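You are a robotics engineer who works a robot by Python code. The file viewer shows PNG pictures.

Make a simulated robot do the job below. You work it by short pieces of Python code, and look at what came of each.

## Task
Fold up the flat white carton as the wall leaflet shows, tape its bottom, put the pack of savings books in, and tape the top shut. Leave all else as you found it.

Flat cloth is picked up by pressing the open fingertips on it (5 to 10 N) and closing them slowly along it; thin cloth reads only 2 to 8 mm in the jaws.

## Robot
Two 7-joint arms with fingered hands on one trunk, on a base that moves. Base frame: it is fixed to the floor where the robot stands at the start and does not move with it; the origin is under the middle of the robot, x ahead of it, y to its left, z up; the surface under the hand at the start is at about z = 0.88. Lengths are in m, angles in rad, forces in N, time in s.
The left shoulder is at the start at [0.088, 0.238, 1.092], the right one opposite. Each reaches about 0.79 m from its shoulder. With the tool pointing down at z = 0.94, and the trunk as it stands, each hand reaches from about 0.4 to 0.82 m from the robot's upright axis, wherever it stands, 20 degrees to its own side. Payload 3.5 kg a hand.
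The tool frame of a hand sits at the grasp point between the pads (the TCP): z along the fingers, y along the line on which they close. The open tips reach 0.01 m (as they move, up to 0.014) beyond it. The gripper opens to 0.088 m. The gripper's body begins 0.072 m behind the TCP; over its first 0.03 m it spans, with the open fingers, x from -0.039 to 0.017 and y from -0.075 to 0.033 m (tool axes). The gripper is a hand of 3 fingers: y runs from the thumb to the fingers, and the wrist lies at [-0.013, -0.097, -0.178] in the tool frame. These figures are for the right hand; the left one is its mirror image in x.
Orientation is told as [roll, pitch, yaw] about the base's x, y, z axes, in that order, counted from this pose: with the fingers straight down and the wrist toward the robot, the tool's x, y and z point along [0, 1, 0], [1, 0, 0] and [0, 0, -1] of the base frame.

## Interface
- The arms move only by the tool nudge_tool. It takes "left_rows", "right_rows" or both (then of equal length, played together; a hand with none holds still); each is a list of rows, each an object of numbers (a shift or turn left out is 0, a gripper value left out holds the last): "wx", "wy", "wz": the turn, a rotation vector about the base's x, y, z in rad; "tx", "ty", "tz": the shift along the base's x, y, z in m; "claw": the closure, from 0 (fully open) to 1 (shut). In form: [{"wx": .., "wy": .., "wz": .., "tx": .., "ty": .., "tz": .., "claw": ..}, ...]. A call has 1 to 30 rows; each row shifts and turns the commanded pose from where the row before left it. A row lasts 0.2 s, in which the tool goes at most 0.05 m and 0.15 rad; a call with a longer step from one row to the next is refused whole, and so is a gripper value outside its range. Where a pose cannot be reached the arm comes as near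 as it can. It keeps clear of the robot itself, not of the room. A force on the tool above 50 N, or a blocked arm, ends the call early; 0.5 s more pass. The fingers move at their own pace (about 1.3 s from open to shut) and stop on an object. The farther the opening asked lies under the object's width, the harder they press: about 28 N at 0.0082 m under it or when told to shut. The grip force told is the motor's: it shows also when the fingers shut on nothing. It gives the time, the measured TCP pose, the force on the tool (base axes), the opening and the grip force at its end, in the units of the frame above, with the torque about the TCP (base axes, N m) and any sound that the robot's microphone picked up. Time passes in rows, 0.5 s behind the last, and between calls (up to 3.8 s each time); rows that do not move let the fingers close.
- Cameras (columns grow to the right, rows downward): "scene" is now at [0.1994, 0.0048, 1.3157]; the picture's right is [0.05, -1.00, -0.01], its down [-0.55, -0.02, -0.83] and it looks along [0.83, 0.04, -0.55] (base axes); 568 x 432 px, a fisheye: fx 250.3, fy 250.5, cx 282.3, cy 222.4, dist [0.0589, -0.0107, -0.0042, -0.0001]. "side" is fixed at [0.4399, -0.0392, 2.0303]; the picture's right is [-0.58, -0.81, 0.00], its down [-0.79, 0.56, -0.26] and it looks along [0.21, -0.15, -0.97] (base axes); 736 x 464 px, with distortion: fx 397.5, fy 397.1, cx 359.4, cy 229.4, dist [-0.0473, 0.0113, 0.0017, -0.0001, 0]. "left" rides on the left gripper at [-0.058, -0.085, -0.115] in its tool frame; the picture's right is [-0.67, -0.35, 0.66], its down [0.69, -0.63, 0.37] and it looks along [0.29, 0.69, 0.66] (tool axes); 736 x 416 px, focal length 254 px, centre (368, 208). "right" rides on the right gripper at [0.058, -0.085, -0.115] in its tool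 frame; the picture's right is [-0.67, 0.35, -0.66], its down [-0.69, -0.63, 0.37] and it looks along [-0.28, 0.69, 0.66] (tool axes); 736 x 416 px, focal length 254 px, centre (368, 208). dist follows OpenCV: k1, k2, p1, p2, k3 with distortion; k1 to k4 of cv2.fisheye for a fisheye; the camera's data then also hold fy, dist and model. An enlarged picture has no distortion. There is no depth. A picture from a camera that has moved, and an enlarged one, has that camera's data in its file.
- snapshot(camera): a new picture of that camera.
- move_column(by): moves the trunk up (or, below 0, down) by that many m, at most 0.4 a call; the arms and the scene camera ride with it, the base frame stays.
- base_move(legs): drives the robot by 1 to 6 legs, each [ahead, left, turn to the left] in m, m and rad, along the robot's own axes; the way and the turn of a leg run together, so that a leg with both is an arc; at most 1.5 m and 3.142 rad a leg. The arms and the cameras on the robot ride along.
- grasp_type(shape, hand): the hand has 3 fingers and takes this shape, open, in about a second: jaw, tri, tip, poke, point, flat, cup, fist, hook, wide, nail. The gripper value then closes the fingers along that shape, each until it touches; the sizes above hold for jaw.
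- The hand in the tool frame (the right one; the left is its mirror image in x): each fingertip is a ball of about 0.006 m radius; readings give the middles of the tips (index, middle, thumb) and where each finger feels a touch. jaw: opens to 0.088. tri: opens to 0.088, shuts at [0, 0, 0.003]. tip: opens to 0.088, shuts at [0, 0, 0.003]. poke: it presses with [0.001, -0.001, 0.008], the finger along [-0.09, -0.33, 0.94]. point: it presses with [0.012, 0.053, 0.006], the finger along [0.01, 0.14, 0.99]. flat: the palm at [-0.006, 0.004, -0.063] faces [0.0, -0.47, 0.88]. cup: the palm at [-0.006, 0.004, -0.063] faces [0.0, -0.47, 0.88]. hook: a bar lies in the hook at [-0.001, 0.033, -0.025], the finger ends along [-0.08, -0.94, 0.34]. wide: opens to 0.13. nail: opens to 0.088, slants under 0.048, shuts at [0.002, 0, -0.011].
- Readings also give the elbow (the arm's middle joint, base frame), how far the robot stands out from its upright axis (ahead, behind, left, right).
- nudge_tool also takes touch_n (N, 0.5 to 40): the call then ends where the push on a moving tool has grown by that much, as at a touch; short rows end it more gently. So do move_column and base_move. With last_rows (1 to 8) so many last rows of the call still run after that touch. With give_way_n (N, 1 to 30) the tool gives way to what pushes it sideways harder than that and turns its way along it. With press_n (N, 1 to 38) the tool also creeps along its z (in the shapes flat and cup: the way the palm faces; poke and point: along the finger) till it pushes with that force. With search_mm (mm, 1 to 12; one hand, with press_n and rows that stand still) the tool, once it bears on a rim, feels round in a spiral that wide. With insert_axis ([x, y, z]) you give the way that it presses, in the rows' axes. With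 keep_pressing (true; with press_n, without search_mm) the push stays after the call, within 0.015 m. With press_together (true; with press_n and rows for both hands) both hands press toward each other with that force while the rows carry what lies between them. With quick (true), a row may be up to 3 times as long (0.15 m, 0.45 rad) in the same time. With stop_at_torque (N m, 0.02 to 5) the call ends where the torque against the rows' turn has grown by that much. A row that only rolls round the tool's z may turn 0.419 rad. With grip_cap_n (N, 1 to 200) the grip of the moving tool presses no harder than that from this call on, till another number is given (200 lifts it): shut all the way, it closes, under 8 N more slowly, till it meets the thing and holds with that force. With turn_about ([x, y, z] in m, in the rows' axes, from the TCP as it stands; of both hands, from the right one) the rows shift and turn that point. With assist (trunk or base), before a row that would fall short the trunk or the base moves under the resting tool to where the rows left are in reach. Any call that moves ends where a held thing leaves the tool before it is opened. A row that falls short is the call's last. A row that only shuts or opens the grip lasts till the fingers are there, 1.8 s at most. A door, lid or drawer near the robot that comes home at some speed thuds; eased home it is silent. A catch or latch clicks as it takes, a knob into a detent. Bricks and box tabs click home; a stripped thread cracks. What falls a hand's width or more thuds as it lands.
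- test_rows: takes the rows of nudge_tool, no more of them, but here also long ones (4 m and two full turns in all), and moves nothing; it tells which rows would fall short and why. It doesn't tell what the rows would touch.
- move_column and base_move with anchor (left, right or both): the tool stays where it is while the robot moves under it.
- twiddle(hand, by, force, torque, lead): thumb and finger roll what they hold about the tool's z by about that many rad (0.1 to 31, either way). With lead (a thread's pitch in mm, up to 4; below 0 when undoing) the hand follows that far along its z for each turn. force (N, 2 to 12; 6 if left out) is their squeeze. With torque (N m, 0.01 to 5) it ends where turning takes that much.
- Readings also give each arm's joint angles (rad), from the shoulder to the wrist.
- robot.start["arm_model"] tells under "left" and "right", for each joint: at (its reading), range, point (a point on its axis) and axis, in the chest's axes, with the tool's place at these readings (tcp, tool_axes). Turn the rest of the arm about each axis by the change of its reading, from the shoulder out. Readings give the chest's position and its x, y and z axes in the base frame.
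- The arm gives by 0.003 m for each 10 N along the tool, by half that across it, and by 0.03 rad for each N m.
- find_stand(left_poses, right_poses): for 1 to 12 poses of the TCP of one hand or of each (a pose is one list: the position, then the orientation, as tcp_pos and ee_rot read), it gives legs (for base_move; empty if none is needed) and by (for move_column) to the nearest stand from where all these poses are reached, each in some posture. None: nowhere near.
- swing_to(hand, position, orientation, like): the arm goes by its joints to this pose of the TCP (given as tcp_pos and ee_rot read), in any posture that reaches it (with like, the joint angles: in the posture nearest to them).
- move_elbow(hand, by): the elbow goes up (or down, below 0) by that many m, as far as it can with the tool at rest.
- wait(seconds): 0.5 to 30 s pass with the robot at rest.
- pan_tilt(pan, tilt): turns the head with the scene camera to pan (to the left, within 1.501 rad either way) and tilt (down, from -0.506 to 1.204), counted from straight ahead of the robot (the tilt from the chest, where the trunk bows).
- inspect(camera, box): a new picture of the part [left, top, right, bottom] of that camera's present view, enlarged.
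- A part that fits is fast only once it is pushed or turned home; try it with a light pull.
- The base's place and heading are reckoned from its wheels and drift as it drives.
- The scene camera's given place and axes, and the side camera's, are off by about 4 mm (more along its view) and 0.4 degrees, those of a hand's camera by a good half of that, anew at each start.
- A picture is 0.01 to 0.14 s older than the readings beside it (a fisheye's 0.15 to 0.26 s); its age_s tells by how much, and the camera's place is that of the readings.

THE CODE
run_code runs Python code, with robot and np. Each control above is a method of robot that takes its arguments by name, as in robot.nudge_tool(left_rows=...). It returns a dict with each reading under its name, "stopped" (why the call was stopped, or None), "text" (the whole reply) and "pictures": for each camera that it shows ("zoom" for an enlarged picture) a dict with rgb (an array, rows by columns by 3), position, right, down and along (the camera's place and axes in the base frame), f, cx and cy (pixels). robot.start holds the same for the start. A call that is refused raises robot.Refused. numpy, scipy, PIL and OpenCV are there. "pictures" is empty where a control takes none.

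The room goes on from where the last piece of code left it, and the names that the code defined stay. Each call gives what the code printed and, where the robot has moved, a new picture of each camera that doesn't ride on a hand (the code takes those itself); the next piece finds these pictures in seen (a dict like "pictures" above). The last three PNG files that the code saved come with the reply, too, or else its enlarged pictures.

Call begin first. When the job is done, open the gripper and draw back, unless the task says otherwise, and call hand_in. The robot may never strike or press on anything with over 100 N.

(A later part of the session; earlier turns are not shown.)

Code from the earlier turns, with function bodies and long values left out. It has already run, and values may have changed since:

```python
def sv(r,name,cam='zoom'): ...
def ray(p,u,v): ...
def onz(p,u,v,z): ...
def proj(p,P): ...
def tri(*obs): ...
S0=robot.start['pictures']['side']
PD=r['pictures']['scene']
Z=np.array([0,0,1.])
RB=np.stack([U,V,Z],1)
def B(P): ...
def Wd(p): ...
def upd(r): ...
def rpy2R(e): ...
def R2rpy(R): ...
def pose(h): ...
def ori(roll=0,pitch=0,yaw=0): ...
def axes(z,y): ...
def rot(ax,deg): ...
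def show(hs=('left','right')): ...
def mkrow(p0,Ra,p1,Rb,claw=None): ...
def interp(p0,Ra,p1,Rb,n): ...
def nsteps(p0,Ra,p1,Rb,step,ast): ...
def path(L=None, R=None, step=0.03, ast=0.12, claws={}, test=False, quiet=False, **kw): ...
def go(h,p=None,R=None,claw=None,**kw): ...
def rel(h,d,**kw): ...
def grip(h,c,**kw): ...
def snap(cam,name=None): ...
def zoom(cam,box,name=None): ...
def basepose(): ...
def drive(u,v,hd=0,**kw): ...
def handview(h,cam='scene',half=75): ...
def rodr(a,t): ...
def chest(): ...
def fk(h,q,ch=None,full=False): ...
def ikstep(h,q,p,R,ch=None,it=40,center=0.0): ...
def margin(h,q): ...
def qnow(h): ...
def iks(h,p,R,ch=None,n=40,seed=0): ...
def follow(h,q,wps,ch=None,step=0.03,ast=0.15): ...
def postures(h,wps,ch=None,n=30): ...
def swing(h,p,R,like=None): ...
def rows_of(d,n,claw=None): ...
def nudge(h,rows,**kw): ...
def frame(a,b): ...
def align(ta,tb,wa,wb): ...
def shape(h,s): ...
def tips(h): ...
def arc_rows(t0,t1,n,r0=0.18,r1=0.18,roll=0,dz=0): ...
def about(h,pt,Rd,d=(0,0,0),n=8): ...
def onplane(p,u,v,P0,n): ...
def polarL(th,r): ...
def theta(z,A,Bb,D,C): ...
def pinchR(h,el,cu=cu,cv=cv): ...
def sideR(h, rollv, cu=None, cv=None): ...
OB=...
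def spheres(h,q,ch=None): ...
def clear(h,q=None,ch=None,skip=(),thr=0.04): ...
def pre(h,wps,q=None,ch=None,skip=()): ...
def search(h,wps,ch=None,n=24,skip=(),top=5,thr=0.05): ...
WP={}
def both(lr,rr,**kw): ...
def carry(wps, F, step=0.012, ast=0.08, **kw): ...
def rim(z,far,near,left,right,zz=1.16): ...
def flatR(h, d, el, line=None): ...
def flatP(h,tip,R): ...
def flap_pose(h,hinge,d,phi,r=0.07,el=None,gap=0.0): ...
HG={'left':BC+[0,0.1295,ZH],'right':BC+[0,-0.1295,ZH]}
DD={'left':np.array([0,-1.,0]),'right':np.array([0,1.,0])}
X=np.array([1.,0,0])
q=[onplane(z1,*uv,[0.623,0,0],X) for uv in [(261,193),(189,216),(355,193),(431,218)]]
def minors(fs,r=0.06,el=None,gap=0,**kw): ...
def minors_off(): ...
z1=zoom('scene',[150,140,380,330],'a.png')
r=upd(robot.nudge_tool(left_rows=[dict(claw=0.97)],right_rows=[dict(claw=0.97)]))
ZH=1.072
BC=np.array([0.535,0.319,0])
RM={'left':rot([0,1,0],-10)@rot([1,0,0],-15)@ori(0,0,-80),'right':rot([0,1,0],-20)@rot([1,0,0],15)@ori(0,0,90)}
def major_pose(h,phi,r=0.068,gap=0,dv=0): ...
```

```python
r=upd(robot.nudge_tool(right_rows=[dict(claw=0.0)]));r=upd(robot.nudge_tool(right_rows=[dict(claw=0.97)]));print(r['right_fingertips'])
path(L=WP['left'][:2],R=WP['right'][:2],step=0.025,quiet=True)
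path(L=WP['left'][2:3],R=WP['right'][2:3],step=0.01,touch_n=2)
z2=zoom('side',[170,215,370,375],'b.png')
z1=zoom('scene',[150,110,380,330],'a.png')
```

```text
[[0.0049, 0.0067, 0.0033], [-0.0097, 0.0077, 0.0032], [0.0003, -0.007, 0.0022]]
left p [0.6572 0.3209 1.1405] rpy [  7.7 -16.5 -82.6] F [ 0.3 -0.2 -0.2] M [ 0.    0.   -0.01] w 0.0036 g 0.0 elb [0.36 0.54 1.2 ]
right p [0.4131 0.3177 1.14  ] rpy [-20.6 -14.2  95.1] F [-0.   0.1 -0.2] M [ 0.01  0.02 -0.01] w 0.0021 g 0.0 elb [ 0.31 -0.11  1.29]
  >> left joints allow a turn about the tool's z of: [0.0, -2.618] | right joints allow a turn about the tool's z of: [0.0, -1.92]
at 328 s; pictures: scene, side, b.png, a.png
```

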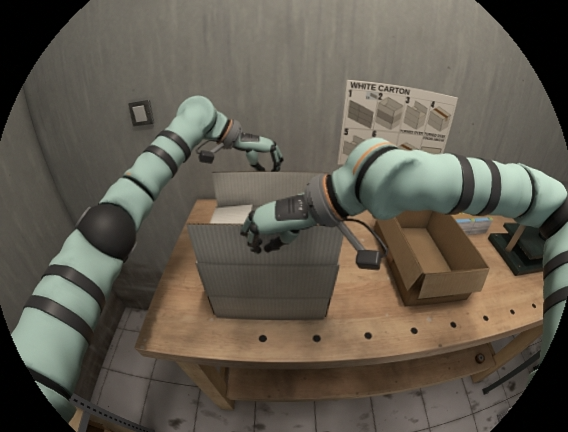

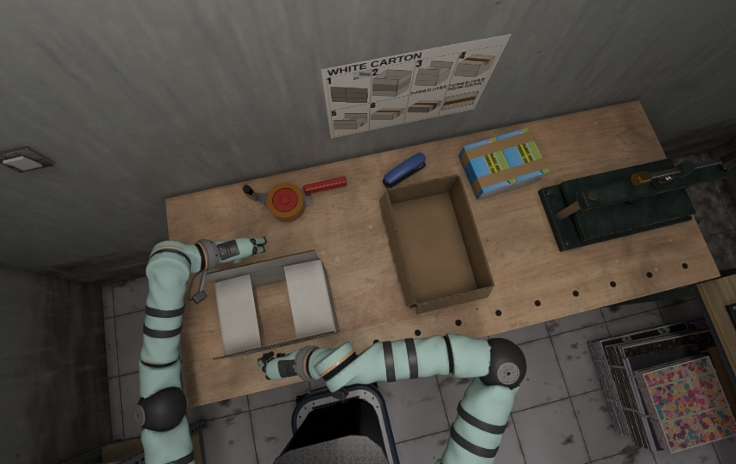

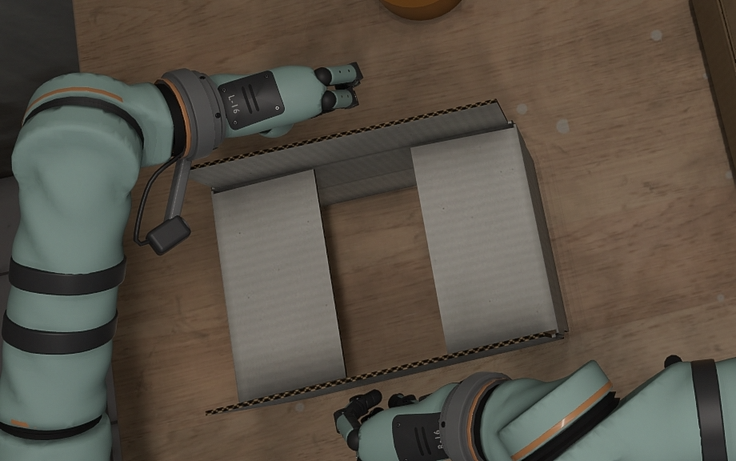

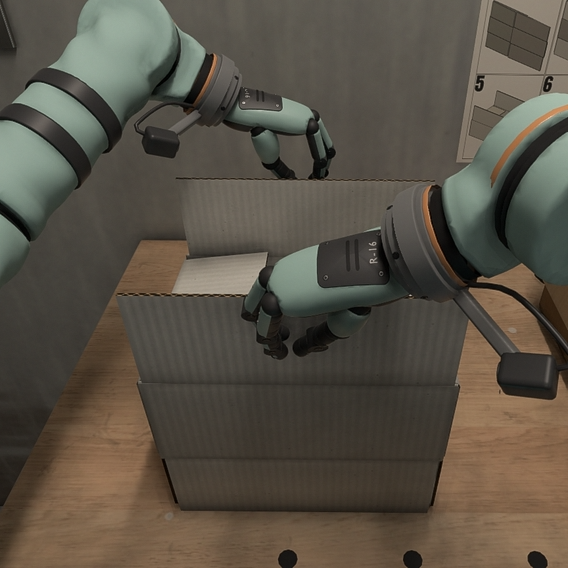

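```python
fs=np.linspace(0,55,12)
path(L=[major_pose('left',f) for f in fs],R=[major_pose('right',f) for f in fs],step=0.006)
z2=zoom('side',[170,215,370,375],'b.png')
z1=zoom('scene',[150,110,380,330],'a.png')
```

```text
STOPPED stopped in row 18 (left hand): the force on the tool passed its limit at 53 N (the readings are from after the stop); the commanded pose is now the measured one
left p [0.6112 0.3209 1.1392] rpy [  7.6 -16.  -81.5] F [24.1 -4.4  5.1] M [ 0.07 -0.19  0.13] w 0.0034 g 0.0 elb [0.35 0.6  1.17]
right p [0.4497 0.3269 1.142 ] rpy [-19.7 -14.9  97.9] F [-23.2   4.4  -1.8] M [0.   0.04 0.09] w 0.0015 g 0.1 elb [ 0.32 -0.09  1.27]
  >> left_touch: [[-0.0101, 0.0083, 0.0091], -, [-0.0063, -0.0113, 0.0072]] | right_touch: [-, [-0.0125, 0.0, 0.0088], -] | left joints allow a turn about the tool's z of: [0.524, -2.967] | right joints allow a turn about the tool's z of: [0.175, -1.745] | stops so far: 1, the hardest at 53 N | stopped in row 18 (left hand): the force on the tool passed its limit at 53 N (the readings are from after the stop); the commanded pose is now the measured one
at 332 s; hardest force stop 53 N; pictures: scene, side, b.png, a.png
```

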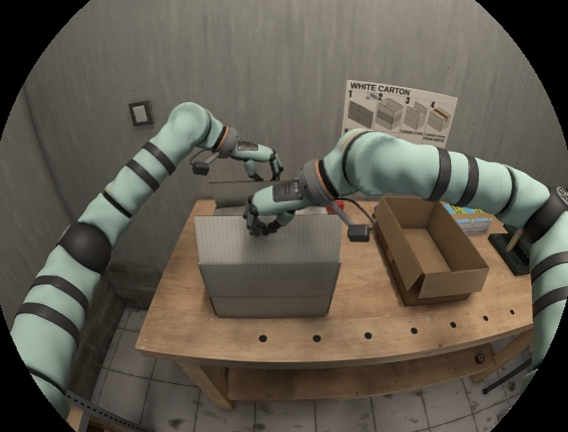

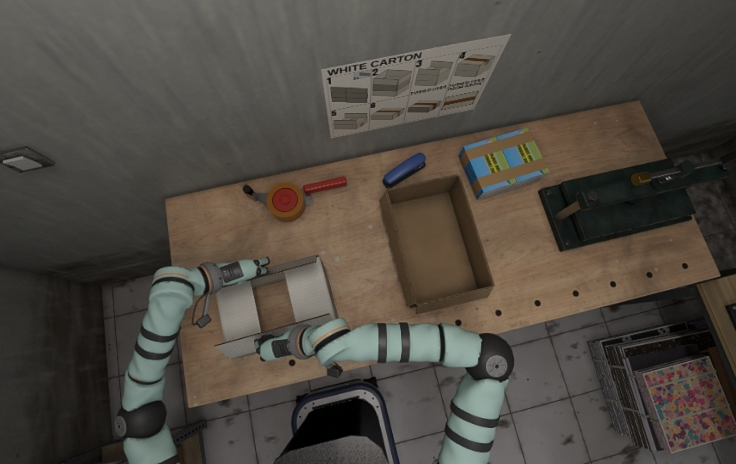

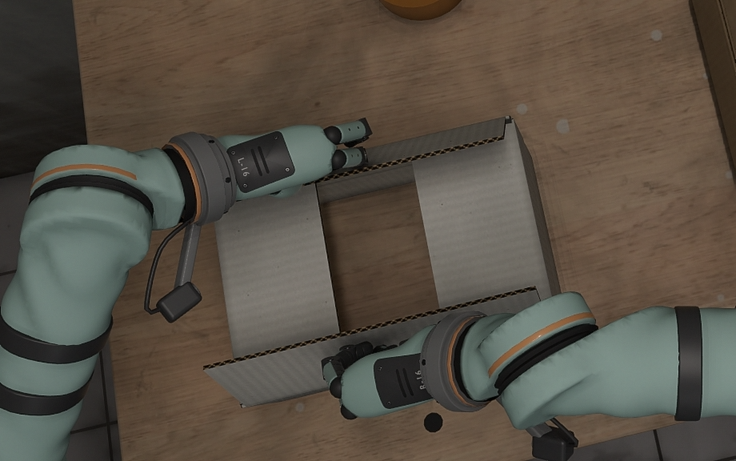

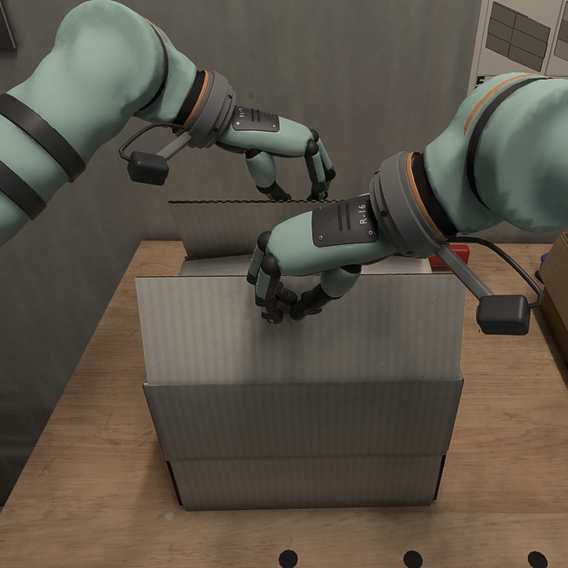

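```python
r=both(rows_of([0.04,0,0.005],8)+rows_of([0,0.03,0.08],4),rows_of([-0.035,0,0.005],8)+rows_of([0,-0.08,0.08],4))
path(L=[([0.58,0.50,1.25],None)],R=[([0.45,0.10,1.25],None)])
z2=zoom('side',[170,215,370,375],'b.png')
z1=zoom('scene',[170,160,360,330],'a.png')
```

```text
left p [0.6489 0.3488 1.2234] rpy [  7.6 -15.8 -81.7] F [ 0.8  0.2 -0.4] M [-0.01 -0.    0.01] w 0.0013 g 0.1 elb [0.36 0.55 1.26]
right p [0.4199 0.2442 1.227 ] rpy [-20.2 -14.7  97. ] F [ 1.1  0.  -0.4] M [-0.01  0.03 -0.01] w 0.0024 g 0.0 elb [ 0.27 -0.15  1.3 ]
  >> left joints allow a turn about the tool's z of: [0.0, -2.618] | right joints allow a turn about the tool's z of: [2.967, -0.873] | stops so far: 1, the hardest at 53 N
left p [0.5785 0.5025 1.2489] rpy [  7.5 -16.  -81.8] F [-0.8 -0.3  0. ] M [-0.01 -0.01  0.01] w 0.0013 g 0.1 elb [0.31 0.68 1.23]
right p [0.4511 0.1007 1.2494] rpy [-20.2 -14.7  97. ] F [-0.3  0.9  0.3] M [ 0.05  0.02 -0.02] w 0.0024 g 0.1 elb [ 0.2  -0.2   1.28]
  >> left joints allow a turn about the tool's z of: [0.349, -3.142] | right joints allow a turn about the tool's z of: [2.618, -0.349] | stops so far: 1, the hardest at 53 N
at 337 s; pictures: scene, side, b.png, a.png
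```

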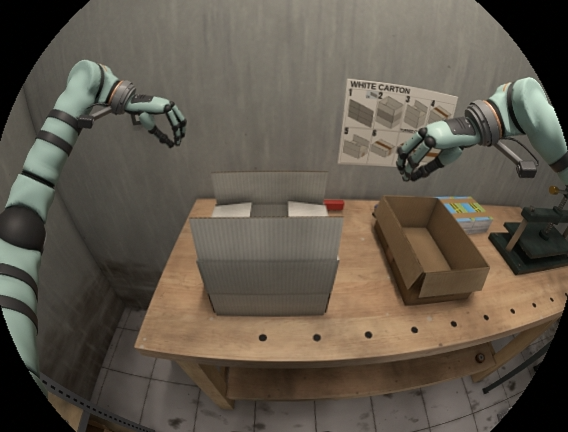

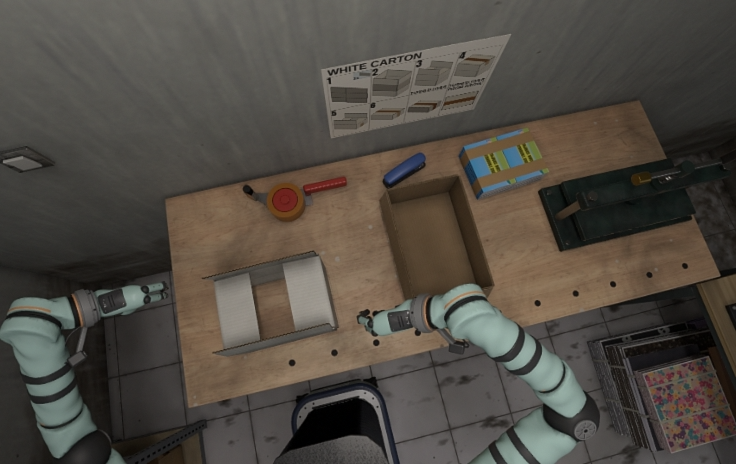

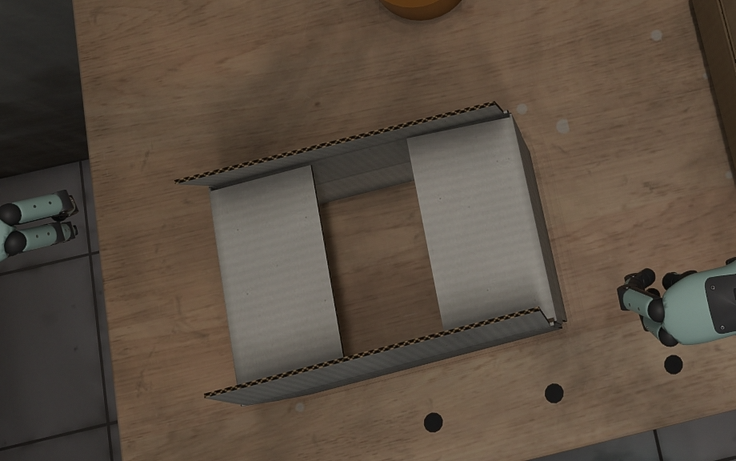

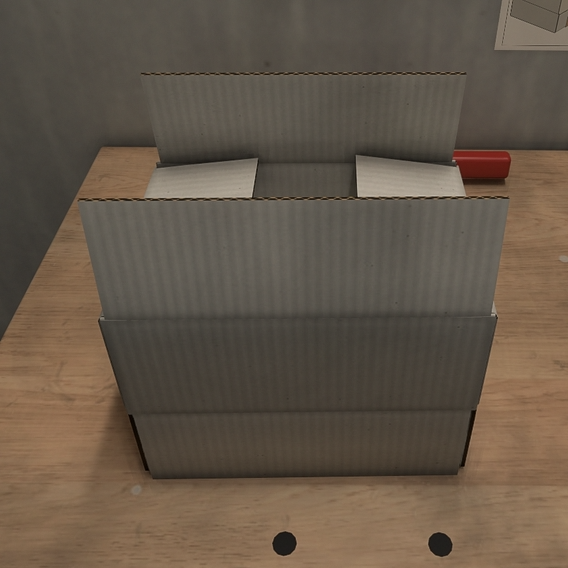

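```python
print([onplane(z1,*uv,[0.627,0,0],X) for uv in [(258,158),(157,164),(356,155),(456,165)]],B(onz(z1,152,477,0.88)),B(onz(z1,458,474,0.88)))
BC=np.array([0.540,0.321,0])
RN={'left':rot(X,-8)@ori(0,0,-85),'right':rot(X,8)@ori(0,0,85)}
def minor_pose(h,phi,r=0.062,gap=0,BC_=None,zh=None):
    d=DD[h];hinge=(BC if BC_ is None else BC_)-d*0.128+Z*(zh or ZH)
    f=np.radians(phi);al=d*np.sin(f)+Z*np.cos(f);n=-d*np.cos(f)+Z*np.sin(f)
    return hinge+al*r+n*(0.011+gap),RN[h]
def minors2(fs,r=0.062,gap=0,**kw):
    return path(L=[minor_pose('left',f,r,gap) for f in fs],R=[minor_pose('right',f,r,gap) for f in fs],**kw)
minors2([85],gap=0.12,step=0.03,quiet=True);minors2([85],gap=0.01,step=0.02,quiet=True)
minors2(np.linspace(85,121,7),step=0.005,touch_n=12)
z0=zoom('scene',[170,160,360,330],'b.png')
r=upd(robot.wait(seconds=30));show()
minors2(np.linspace(115,80,5),step=0.01,quiet=True)
path(L=[(pose('left')[0]+[0,0.02,0.11],None)],R=[(pose('right')[0]+[0,-0.02,0.11],None)],quiet=True)
r=upd(robot.wait(seconds=5))
z1=zoom('scene',[170,160,360,330],'a.png')
```

```text
[array([0.627 , 0.3657, 1.0817]), array([0.627 , 0.4538, 1.0746]), array([0.627 , 0.2818, 1.0857]), array([0.627 , 0.1959, 1.0765])] [0.4496 0.4492 0.88  ] [0.4568 0.1937 0.88  ]
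left p [0.5386 0.3906 1.0517] rpy [ -0.6  -8.3 -84.9] F [-0.9  0.1  2.7] M [0.01 0.06 0.01] w 0.0031 g 0.1 elb [0.32 0.67 1.12]
right p [0.5402 0.2521 1.0509] rpy [ 0.2 -8.  85.1] F [0.6 1.  2.3] M [-0.05 -0.01  0.  ] w 0.0023 g 0.0 elb [ 0.34 -0.07  1.19]
  >> left_touch: [-, -, [-0.0034, -0.0088, 0.0096]] | right_touch: [-, -, [0.0027, -0.01, 0.0097]] | left joints allow a turn about the tool's z of: [0.873, -3.142] | right joints allow a turn about the tool's z of: [2.967, -1.047] | stops so far: 1, the hardest at 53 N
left p [0.539  0.3901 1.0512] rpy [ -0.6  -8.3 -84.9] F [ 0.2 -1.3  2.2] M [0.   0.   0.02] w 0.0042 g 0.0 elb [0.32 0.67 1.12]
right p [0.5404 0.2521 1.0506] rpy [ 0.3 -7.8 85. ] F [0.  1.2 1.9] M [-0.01  0.02  0.01] w 0.0014 g 0.2 elb [ 0.34 -0.07  1.19]
  >> left_mean force: [-0.44, -1.17, 1.93] | left_touch: [-, -, [-0.0031, -0.0104, 0.0092]] | right_mean force: [0.34, 0.83, 1.96] | right_touch: [-, -, [0.0031, -0.0112, 0.0099]] | stops so far: 1, the hardest at 53 N
at 383 s; pictures: scene, side, b.png, a.png
```

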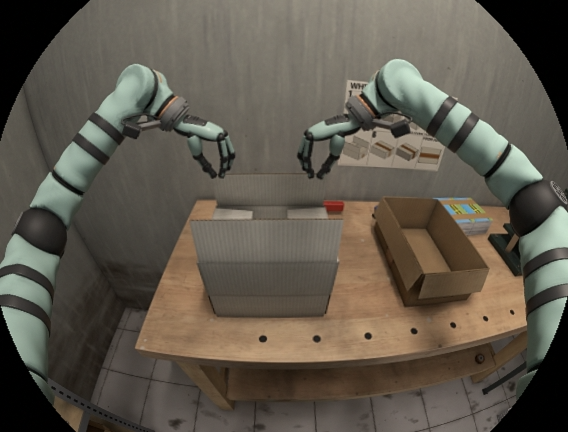

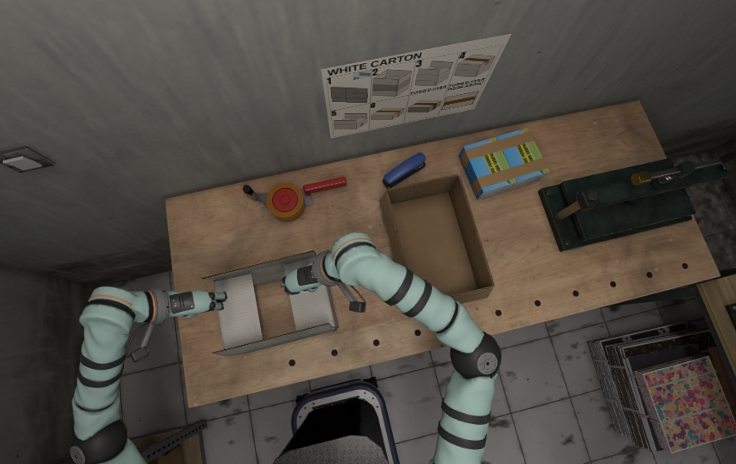

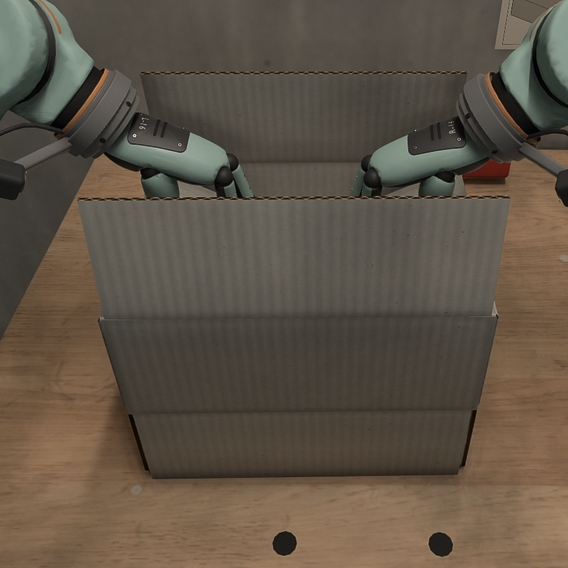

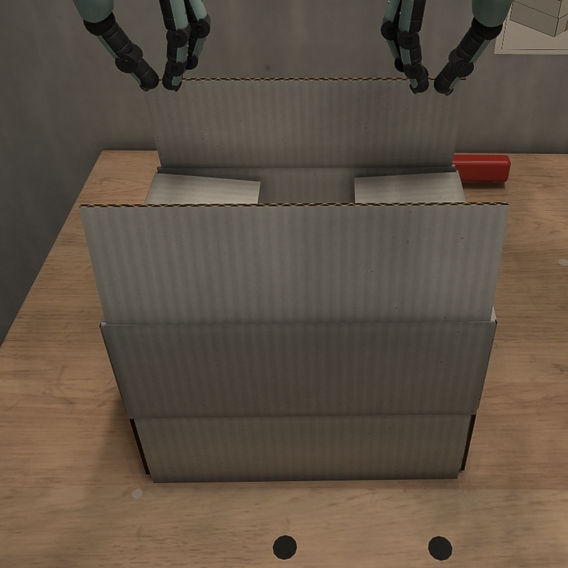

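```python
for h,s in (('left',1),('right',-1)):
    p,R=major_pose(h,0,gap=0.008)
    WP[h]=[(p+[0,s*0.07,0.08],R),(p+[0,0,0.06],R),(p,R)]
path(L=[(pose('left')[0]+[0,0.02,0.04],None)]+WP['left'][:2],R=[(pose('right')[0]+[0,-0.02,0.04],None)]+WP['right'][:2],step=0.025,quiet=True)
path(L=WP['left'][2:3],R=WP['right'][2:3],step=0.01,touch_n=2,quiet=True)
fs=np.linspace(0,55,12)
path(L=[major_pose('left',f) for f in fs],R=[major_pose('right',f) for f in fs],step=0.006,touch_n=12)
z2=zoom('side',[170,215,370,375],'b.png')
z1=zoom('scene',[150,110,380,330],'a.png')
```

```text
left p [0.583  0.3191 1.1244] rpy [  7.8 -16.4 -82.5] F [ 4.6 -0.9  2.9] M [ 0.04 -0.09 -0.02] w 0.0036 g 0.1 elb [0.34 0.63 1.16]
right p [0.4953 0.3206 1.1219] rpy [-20.4 -14.4  95.2] F [-5.2 -1.1  3.6] M [-0.02  0.04 -0.01] w 0.0042 g 0.0 elb [ 0.34 -0.07  1.19]
  >> left_touch: [-, -, [0.0, -0.0104, 0.01]] | right_touch: [-, [-0.0139, 0.0062, 0.01], [-0.0029, -0.008, 0.0083]] | left joints allow a turn about the tool's z of: [0.873, -2.967] | right joints allow a turn about the tool's z of: [2.094, -4.014] | stops so far: 1, the hardest at 53 N
at 395 s; pictures: scene, side, b.png, a.png
```

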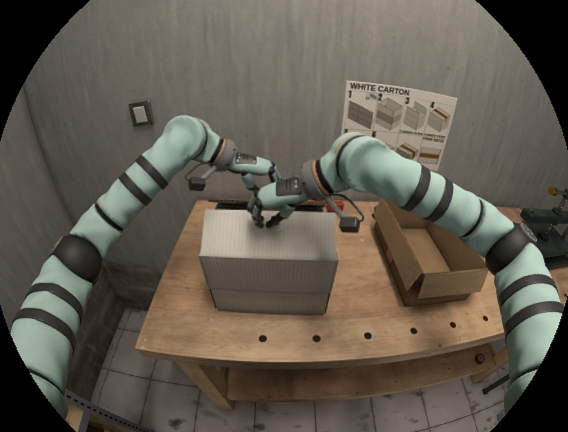

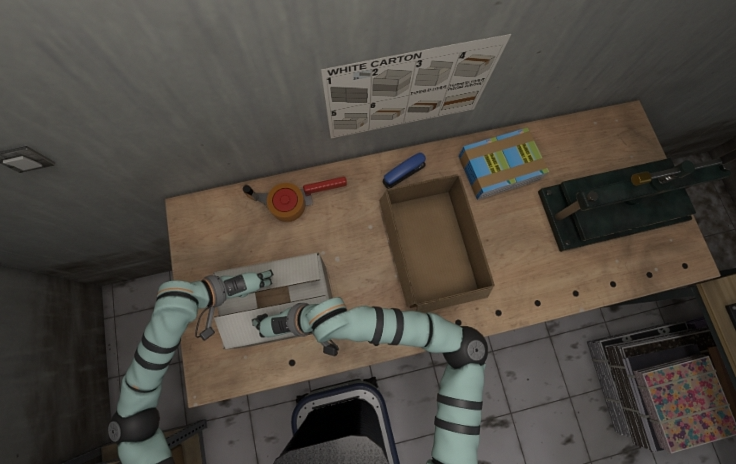

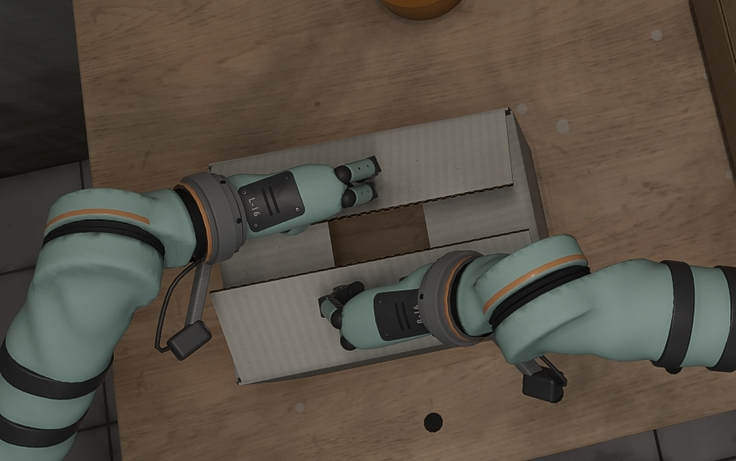

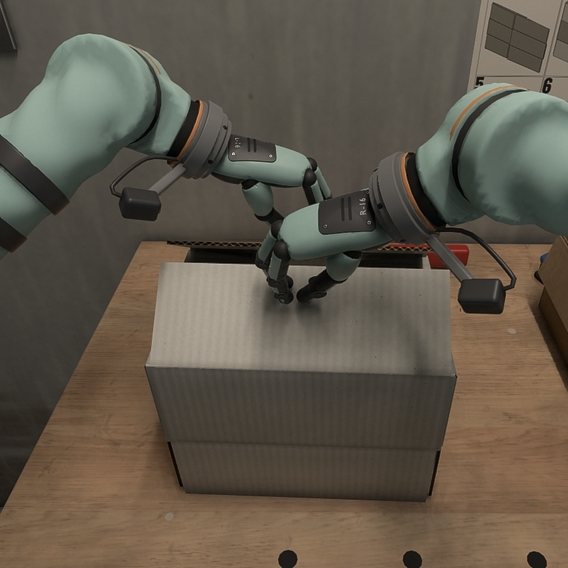

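```python
f1,f2=B(onz(z1,186,492,0.88)),B(onz(z1,425,500,0.88));print(f1,f2)
print([B(onz(z2,*uv,1.072)) for uv in [(239,384),(210,164),(508,110)]])
BC=np.array([(f1[0]+f2[0])/2+0.087,(f1[1]+f2[1])/2,0]);print(BC)
fs=np.linspace(62,90,8)
path(L=[major_pose('left',f,r=0.063,dv=(f-58)*0.0007) for f in fs],R=[major_pose('right',f,r=0.063,dv=-(f-58)*0.0007) for f in fs],step=0.005,touch_n=10)
z2=zoom('side',[170,215,370,375],'b.png')
z1=zoom('scene',[150,110,380,330],'a.png')
```

```text
[0.4659 0.449  0.88  ] [0.461  0.1951 0.88  ]
[array([0.4621, 0.4447, 1.072 ]), array([0.6467, 0.4433, 1.072 ]), array([0.6347, 0.1858, 1.072 ])]
[0.5504 0.322  0.    ]
left p [0.5774 0.3453 1.086 ] rpy [  7.3 -16.1 -82.3] F [ 1.3 -2.1  4.5] M [ 0.03 -0.02 -0.01] w 0.0042 g 0.0 elb [0.33 0.64 1.13]
right p [0.5259 0.3005 1.0863] rpy [-20.9 -14.   95.5] F [-0.6  1.2  4.6] M [-0.05 -0.02 -0.02] w 0.0029 g 0.0 elb [ 0.34 -0.08  1.16]
  >> left_touch: [-, -, [-0.0029, -0.0105, 0.0097]] | right_touch: [-, -, [0.0039, -0.0107, 0.0104]] | left joints allow a turn about the tool's z of: [1.222, -2.443] | right joints allow a turn about the tool's z of: [2.094, -3.84] | stops so far: 1, the hardest at 53 N
at 399 s; pictures: scene, side, b.png, a.png
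```

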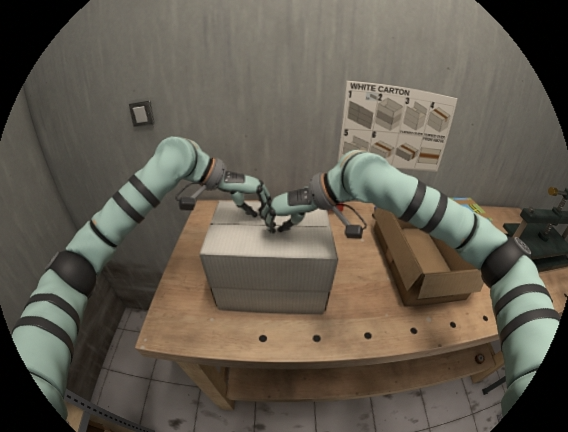

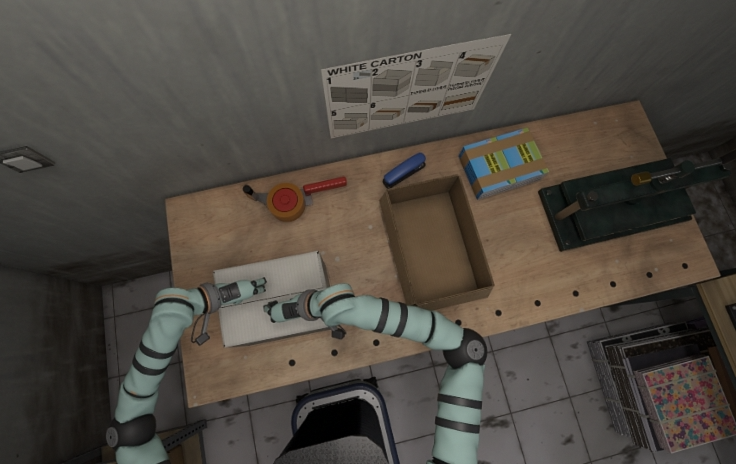

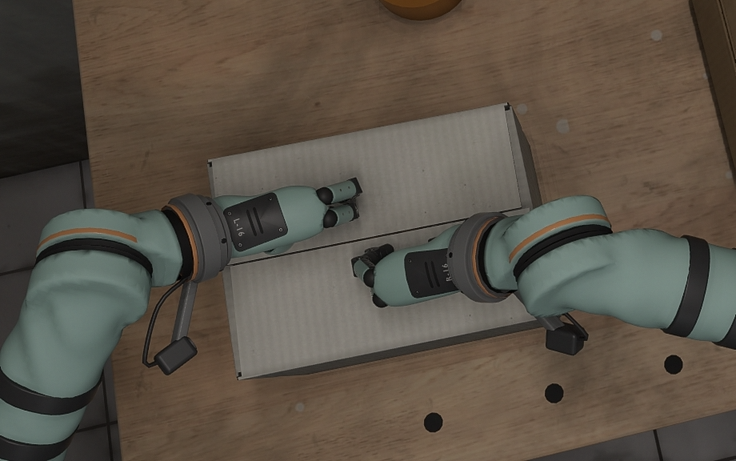

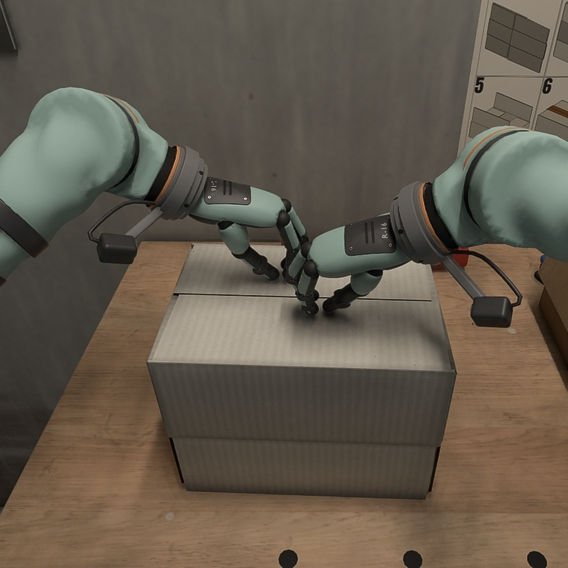

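```python
r=both(rows_of([0,0,-0.016],10),rows_of([0,0,-0.016],10),touch_n=3.5)
for k in range(2):
    r=upd(robot.wait(seconds=30));print([l for l in r['text'].split('\n') if 'mean' in l])
z1=zoom('scene',[150,110,380,330],'a.png')
```

```text
left p [0.577  0.3434 1.0869] rpy [  7.3 -16.1 -82.3] F [ 1.1 -1.9  3.7] M [-0.01  0.03  0.02] w 0.0043 g 0.0 elb [0.33 0.64 1.13]
right p [0.526  0.3003 1.0865] rpy [-20.9 -14.   95.5] F [-0.8  1.3  2. ] M [ 0.04 -0.   -0.02] w 0.004 g 0.1 elb [ 0.34 -0.08  1.16]
  >> left_touch: [-, -, [-0.0035, -0.0121, 0.0097]] | right_touch: [-, -, [0.0031, -0.0114, 0.0098]] | left joints allow a turn about the tool's z of: [1.222, -2.443] | right joints allow a turn about the tool's z of: [2.094, -3.84] | stops so far: 1, the hardest at 53 N | stopped in row 3 (left hand): the force on the tool changed by as much as was asked; the commanded pose now lies on the row's line, as far along as the tool got
['left_mean force: [-0.55, 0.36, 2.67]', 'right_mean force: [-0.07, -0.28, 2.88]']
['left_mean force: [-0.22, 0.15, 2.67]', 'right_mean force: [-0.15, -0.07, 2.88]']
at 461 s; pictures: scene, side, a.png
```

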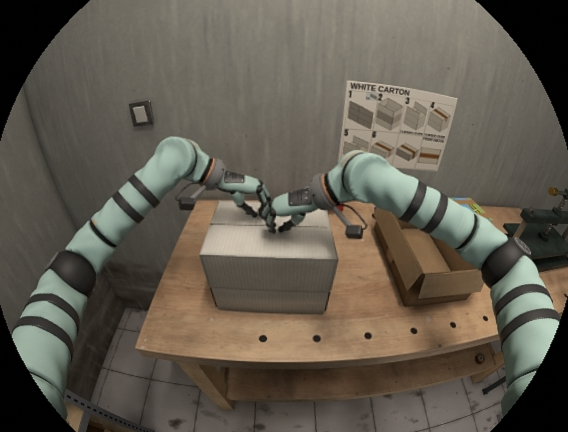

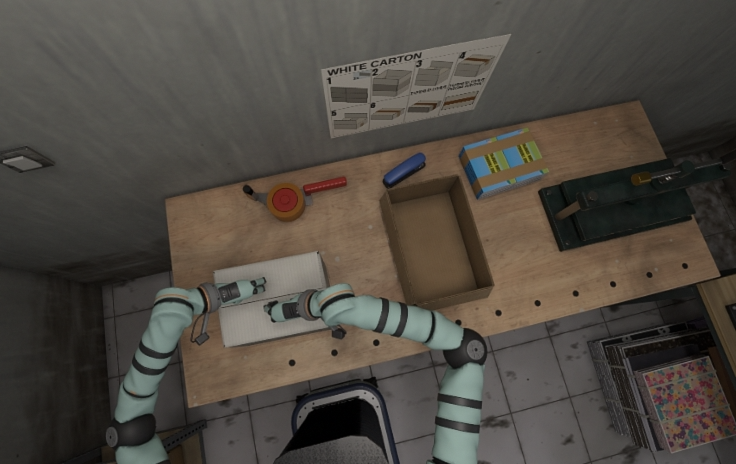

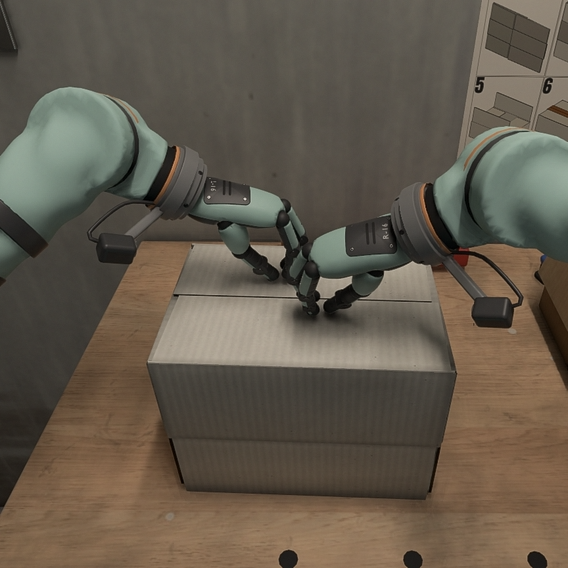

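```python
r=both(rows_of([0.008,0,0.05],10)+rows_of([0,0.1,0.06],5),rows_of([-0.008,0,0.05],10)+rows_of([0,-0.12,0.06],5))
r=upd(robot.wait(seconds=5))
z2=zoom('side',[170,215,370,375],'b.png')
z1=zoom('scene',[170,160,360,330],'a.png')
print(robot.find_stand(right_poses=[[*map(float,Wd([0.87,0.17,0.915])),*map(float,R2rpy(RB@ori(0,0,0)))],[*map(float,Wd([0.85,0.17,1.1])),*map(float,R2rpy(RB@ori(0,0,0)))]])['text'])
```

```text
left p [0.5843 0.4455 1.1951] rpy [  7.3 -15.9 -82.4] F [-0.5 -0.4 -0.7] M [0.01 0.   0.  ] w 0.0048 g 0.1 elb [0.32 0.68 1.2 ]
right p [0.5177 0.1791 1.1956] rpy [-20.8 -13.9  95.5] F [0.7 0.2 0.3] M [ 0.01  0.02 -0.03] w 0.0022 g 0.1 elb [ 0.3  -0.15  1.21]
  >> left joints allow a turn about the tool's z of: [0.698, -3.142] | right joints allow a turn about the tool's z of: [2.443, -0.873] | stops so far: 1, the hardest at 53 N
legs: [[0.075, -0.075, 0.0], [0.0, 0.0, 1.047]]
by: 0.0
at 470 s; pictures: scene, side, b.png, a.png
```

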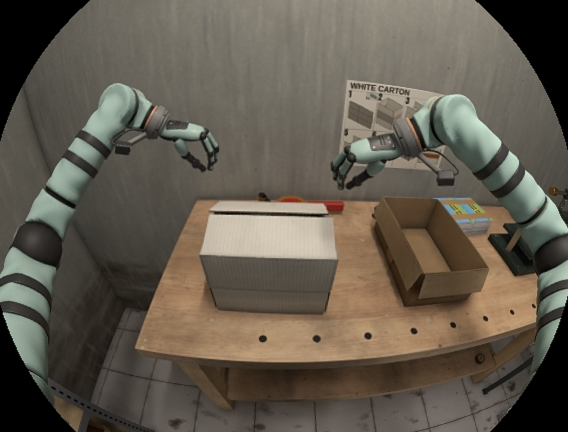

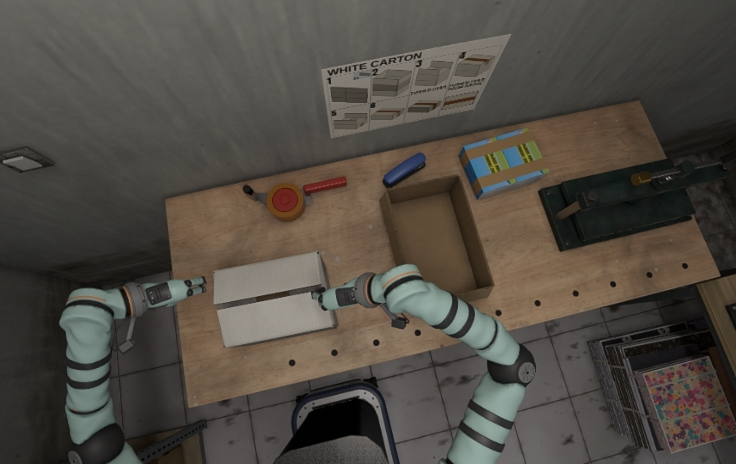

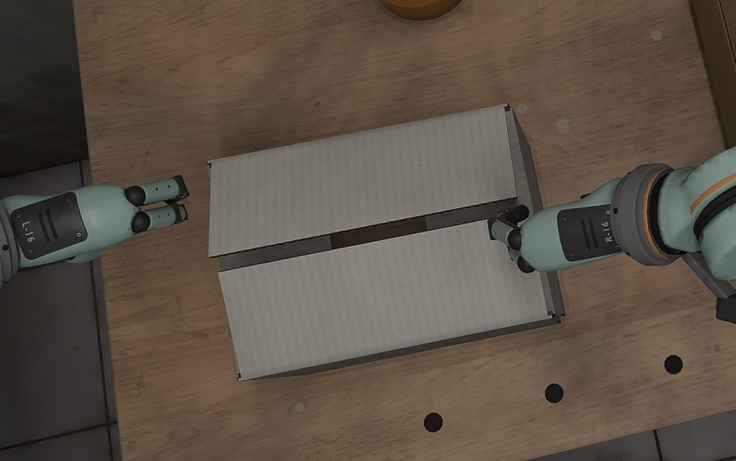

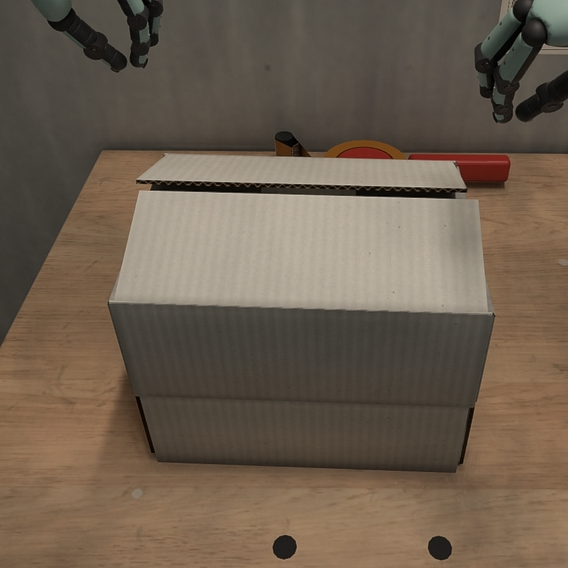

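```python
OB['white']=([0.455,0.185,0.88],[0.65,0.455,1.10])
for uv in [(348,407),(410,357),(443,387),(375,375)]:
    P=onz(S0,*uv,0.28);print(uv,P[:2],np.linalg.norm(P[:2]))
print('lower shelf front',[B(onz(PD,215,197,z)) for z in (0.1,0.15,0.2)],[B(onz(PD,480,300,z)) for z in (0.1,0.15,0.2)])
def chest_at(bu,bv,hd,z):
    tilt=np.radians(12-(z-1.0935)*67);x=0.0353-0.32*(z-1.0935)
    Rz=rot(Z,hd);return np.array([bu,bv,z])+Rz@[x,0,0],Rz@rodr(np.array([0,1.,0]),tilt)
print(chest(),basepose())
for bu,bv,hd,zz in [(0.04,0.25,30,1.15),(0.06,0.22,25,1.15),(0.06,0.22,35,1.18)]:
    print(bu,bv,hd,zz);search('right',[([0.78,0.10,1.12],ori(0,0,0)),([0.87,0.17,1.0],ori(0,0,0)),([0.87,0.17,0.915],ori(0,0,0))],chest_at(bu,bv,hd,zz),skip=('gun',),top=2,n=12)
```

```text
(348, 407) [0.2345 0.1651] 0.286812780444314
(410, 357) [ 0.2433 -0.1609] 0.29171614048008754
(443, 387) [ 0.0677 -0.1996] 0.21080998462282355
(375, 375) [0.2711 0.0015] 0.2711513914913251
lower shelf front [array([0.4261, 0.5456, 0.1   ]), array([0.414 , 0.5248, 0.15  ]), array([0.4019, 0.5039, 0.2   ])] [array([ 0.4414, -0.996 ,  0.1   ]), array([ 0.4287, -0.9506,  0.15  ]), array([ 0.4159, -0.9052,  0.2   ])]
(array([0.0059, 0.2834, 1.1831]), array([[ 0.9942, -0.0164,  0.1064],
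       [ 0.0163,  0.9999,  0.0017],
       [-0.1064,  0.0001,  0.9943]])) (np.float64(-0.0008315355342647266), np.float64(0.28044371725652056), np.float64(0.01895375244672981))
0.04 0.25 30 1.15
right err 0.000 m 0.80 [ 1.28  1.51 -0.76  1.42  1.74 -1.7   1.26] elb [ 0.47 -0.08  1.2 ] -> [ 1.2   1.   -0.87  0.83  1.3  -1.19  1.  ] {'white': (0.032, 11)}
right err 0.000 m 0.32 [ 2.18  1.58 -2.02  1.43 -1.95  1.26 -2.68] elb [ 0.45 -0.07  1.29] -> [ 1.56  1.07 -1.82  0.84 -1.78  0.82 -2.56] {'white': (0.032, 11)}
0.06 0.22 25 1.15
right err 0.000 m 0.77 [ 1.41  1.34 -0.83  1.44  1.71 -1.79  1.38] elb [ 0.49 -0.1   1.2 ] -> [ 1.3   0.84 -0.95  0.8   1.26 -1.22  1.07] {'white': (0.038, 11)}
right err 0.000 m 0.39 [ 2.21  1.4  -2.04  1.45 -1.91  1.23 -2.56] elb [ 0.46 -0.09  1.31] -> [ 1.62  0.9  -1.84  0.81 -1.83  0.87 -2.5 ] {'white': (0.038, 11)}
0.06 0.22 35 1.18
right err 0.000 m 0.92 [ 1.01  1.6  -0.62  1.59  1.71 -1.67  1.4 ] elb [ 0.49 -0.11  1.23] -> [ 1.    1.05 -0.77  1.    1.2  -1.22  1.16] {'white': (0.045, 11)}
right err 0.000 m 0.49 [ 2.1   1.69 -2.01  1.61 -2.09  1.28 -2.52] elb [ 0.47 -0.11  1.31] -> [ 1.49  1.16 -1.85  1.01 -1.94  0.78 -2.3 ] {'white': (0.046, 11)}
at 470 s; pictures: none, as the robot has not moved
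```

```python
wl=[([0.46,0.42,1.27],ori(0,0,-30))];wr=[([0.50,-0.08,1.26],ori(0,0,-25))]
pre('left',wl);pre('right',wr)
path(L=wl,R=wr,claws={'left':0.0,'right':0.0},step=0.03)
r=upd(robot.move_column(by=-0.03))
drive(0.05,0.225,np.radians(30));show();print(clear('left'),clear('right'))
upd(robot.pan_tilt(pan=-0.55,tilt=0.5))
w=[([0.76,0.12,1.12],ori(0,0,0))];pre('right',w)
```

```text
left err 0.000 margin 0.51 q [ 1.85  1.18 -0.94  1.81  2.25 -1.78  1.16] {}
right err 0.000 margin 0.55 q [ 1.86  1.56 -1.16  1.72  2.11 -2.03  1.68] {}
left p [0.4611 0.4177 1.2711] rpy [  0.1  -0.2 -29.9] F [0.7 0.3 0.3] M [ 0.03 -0.02 -0.01] w 0.0845 g 0.1 elb [0.26 0.71 1.32]
right p [ 0.4991 -0.0778  1.2595] rpy [ -0.1   0.1 -25. ] F [ 0.6 -0.2  0. ] M [ 0.03  0.01 -0.01] w 0.0817 g 0.1 elb [ 0.19 -0.2   1.32]
  >> left joints allow a turn about the tool's z of: [1.047, -1.745] | right joints allow a turn about the tool's z of: [1.396, -1.571] | stops so far: 1, the hardest at 53 N
base [0.0499 0.2289 0.516 ] None
left p [0.3903 0.5683 1.2409] rpy [ 0.1 -0.2 -1.4] F [-0.1  0.2 -0.5] M [-0.02  0.01  0.01] w 0.084 g 0.0 elb [0.07 0.73 1.3 ]
right p [0.6611 0.1493 1.2301] rpy [-0.3  0.1  3.5] F [0.  0.4 0.6] M [0.01 0.03 0.02] w 0.0817 g 0.1 elb [ 0.46 -0.1   1.28]
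  >> stops so far: 1, the hardest at 53 N
{} {}
right err 0.000 margin 0.75 q [ 1.51  1.53 -1.09  1.57  1.76 -1.64  1.43] {}
at 479 s; pictures: scene, side
```

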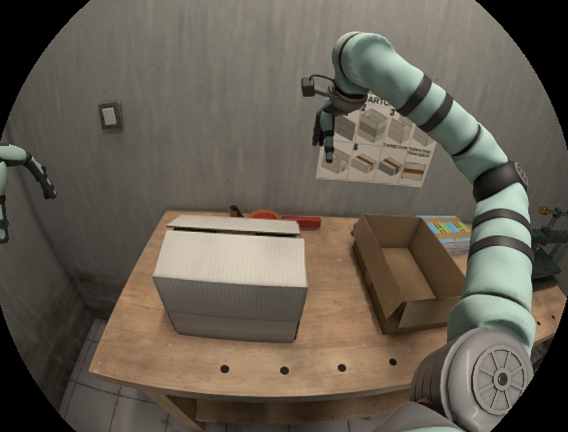

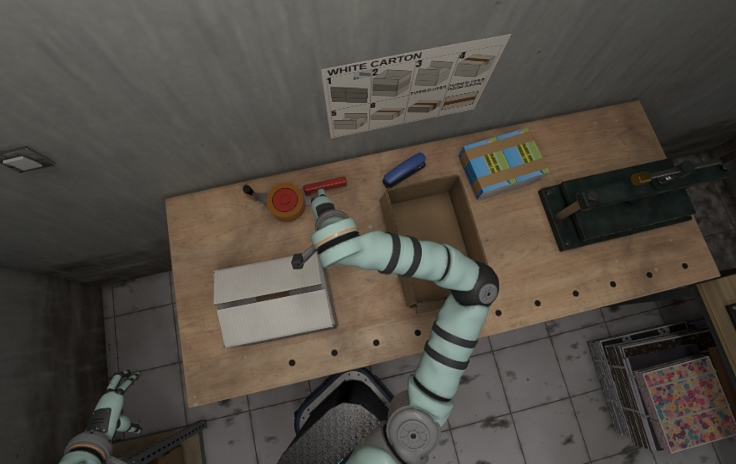

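```python
go('right',[0.76,0.12,1.12],ori(0,0,0),quiet=True)
go('right',[0.78,0.12,0.97],ori(0,0,0));print(clear('right'))
G1=snap('right','a.png')
go('right',[0.84,0.16,1.05],ori(0,15,0));print(clear('right'))
G2=snap('right','b.png')
```

```text
right p [0.7797 0.1194 0.9698] rpy [ 0.   0.1 -0.4] F [-0.3  0.4  0.5] M [ 0.04 -0.01 -0.01] w 0.0817 g 0.1 elb [ 0.48 -0.11  1.18]
  >> right joints allow a turn about the tool's z of: [1.396, -1.745] | stops so far: 1, the hardest at 53 N
{'white': (0.01, 6)}
right p [0.8402 0.1604 1.0507] rpy [ 0.3 14.8  0.5] F [-0.3 -0.4  0.3] M [-0.03  0.01 -0.01] w 0.0817 g 0.1 elb [0.53 0.04 1.2 ]
  >> right joints allow a turn about the tool's z of: [0.524, -0.524] | stops so far: 1, the hardest at 53 N
{}
at 487 s; pictures: scene, side, a.png, b.png
```

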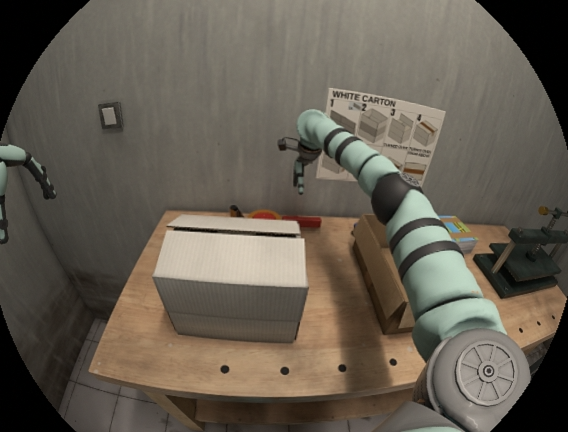

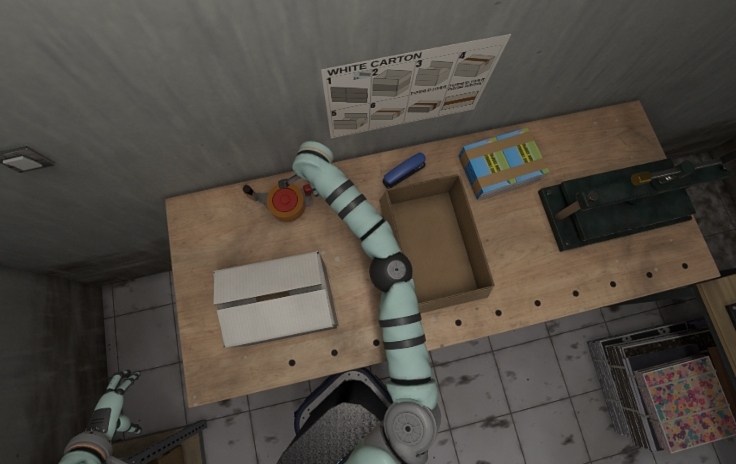

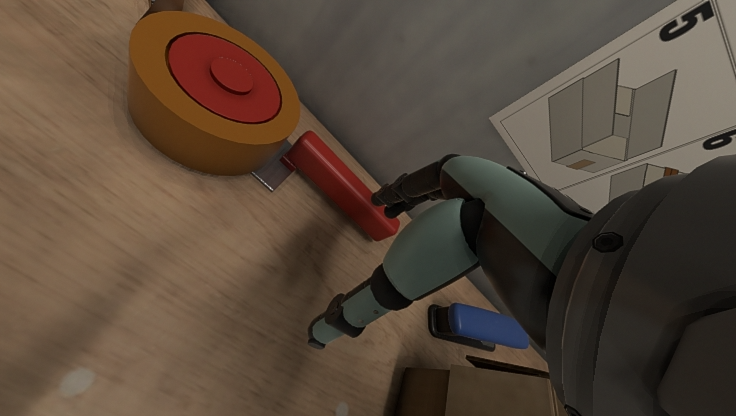

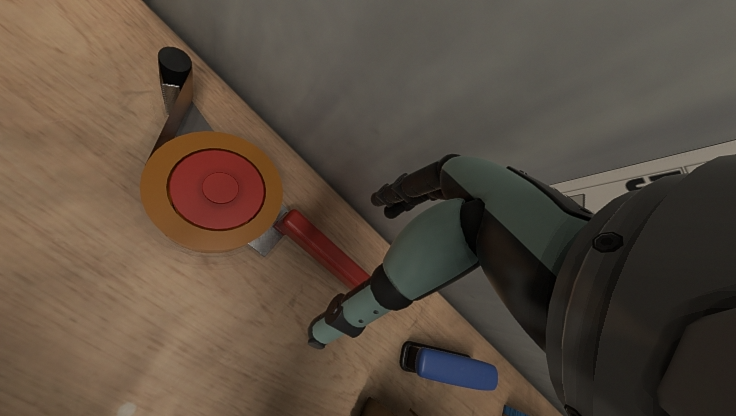

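```python
G2a=zoom('right',[110,30,290,160],'a.png');G2b=zoom('right',[200,170,380,300],'b.png')
for n,o in [('hub',[(G1,232,73),(G2,220,187)]),('plate corner',[(G1,272,192),(G2,265,256)])]:
    X_,e=tri(*o);print(n,B(X_),e)
print('plate corner z=.883',B(onz(G1,272,192,0.883)),B(onz(G2,265,256,0.883)))
Ga=zoom('side',[235,170,305,215],'c.png')
```

```text
hub [0.8462 0.2557 0.9377] [0.0004, 0.0004]
plate corner [0.8351 0.1795 0.8769] [0.0003, 0.0003]
plate corner z=.883 [0.8309 0.1798 0.883 ] [0.8342 0.18   0.883 ]
at 490 s; pictures: a.png, b.png, c.png
```

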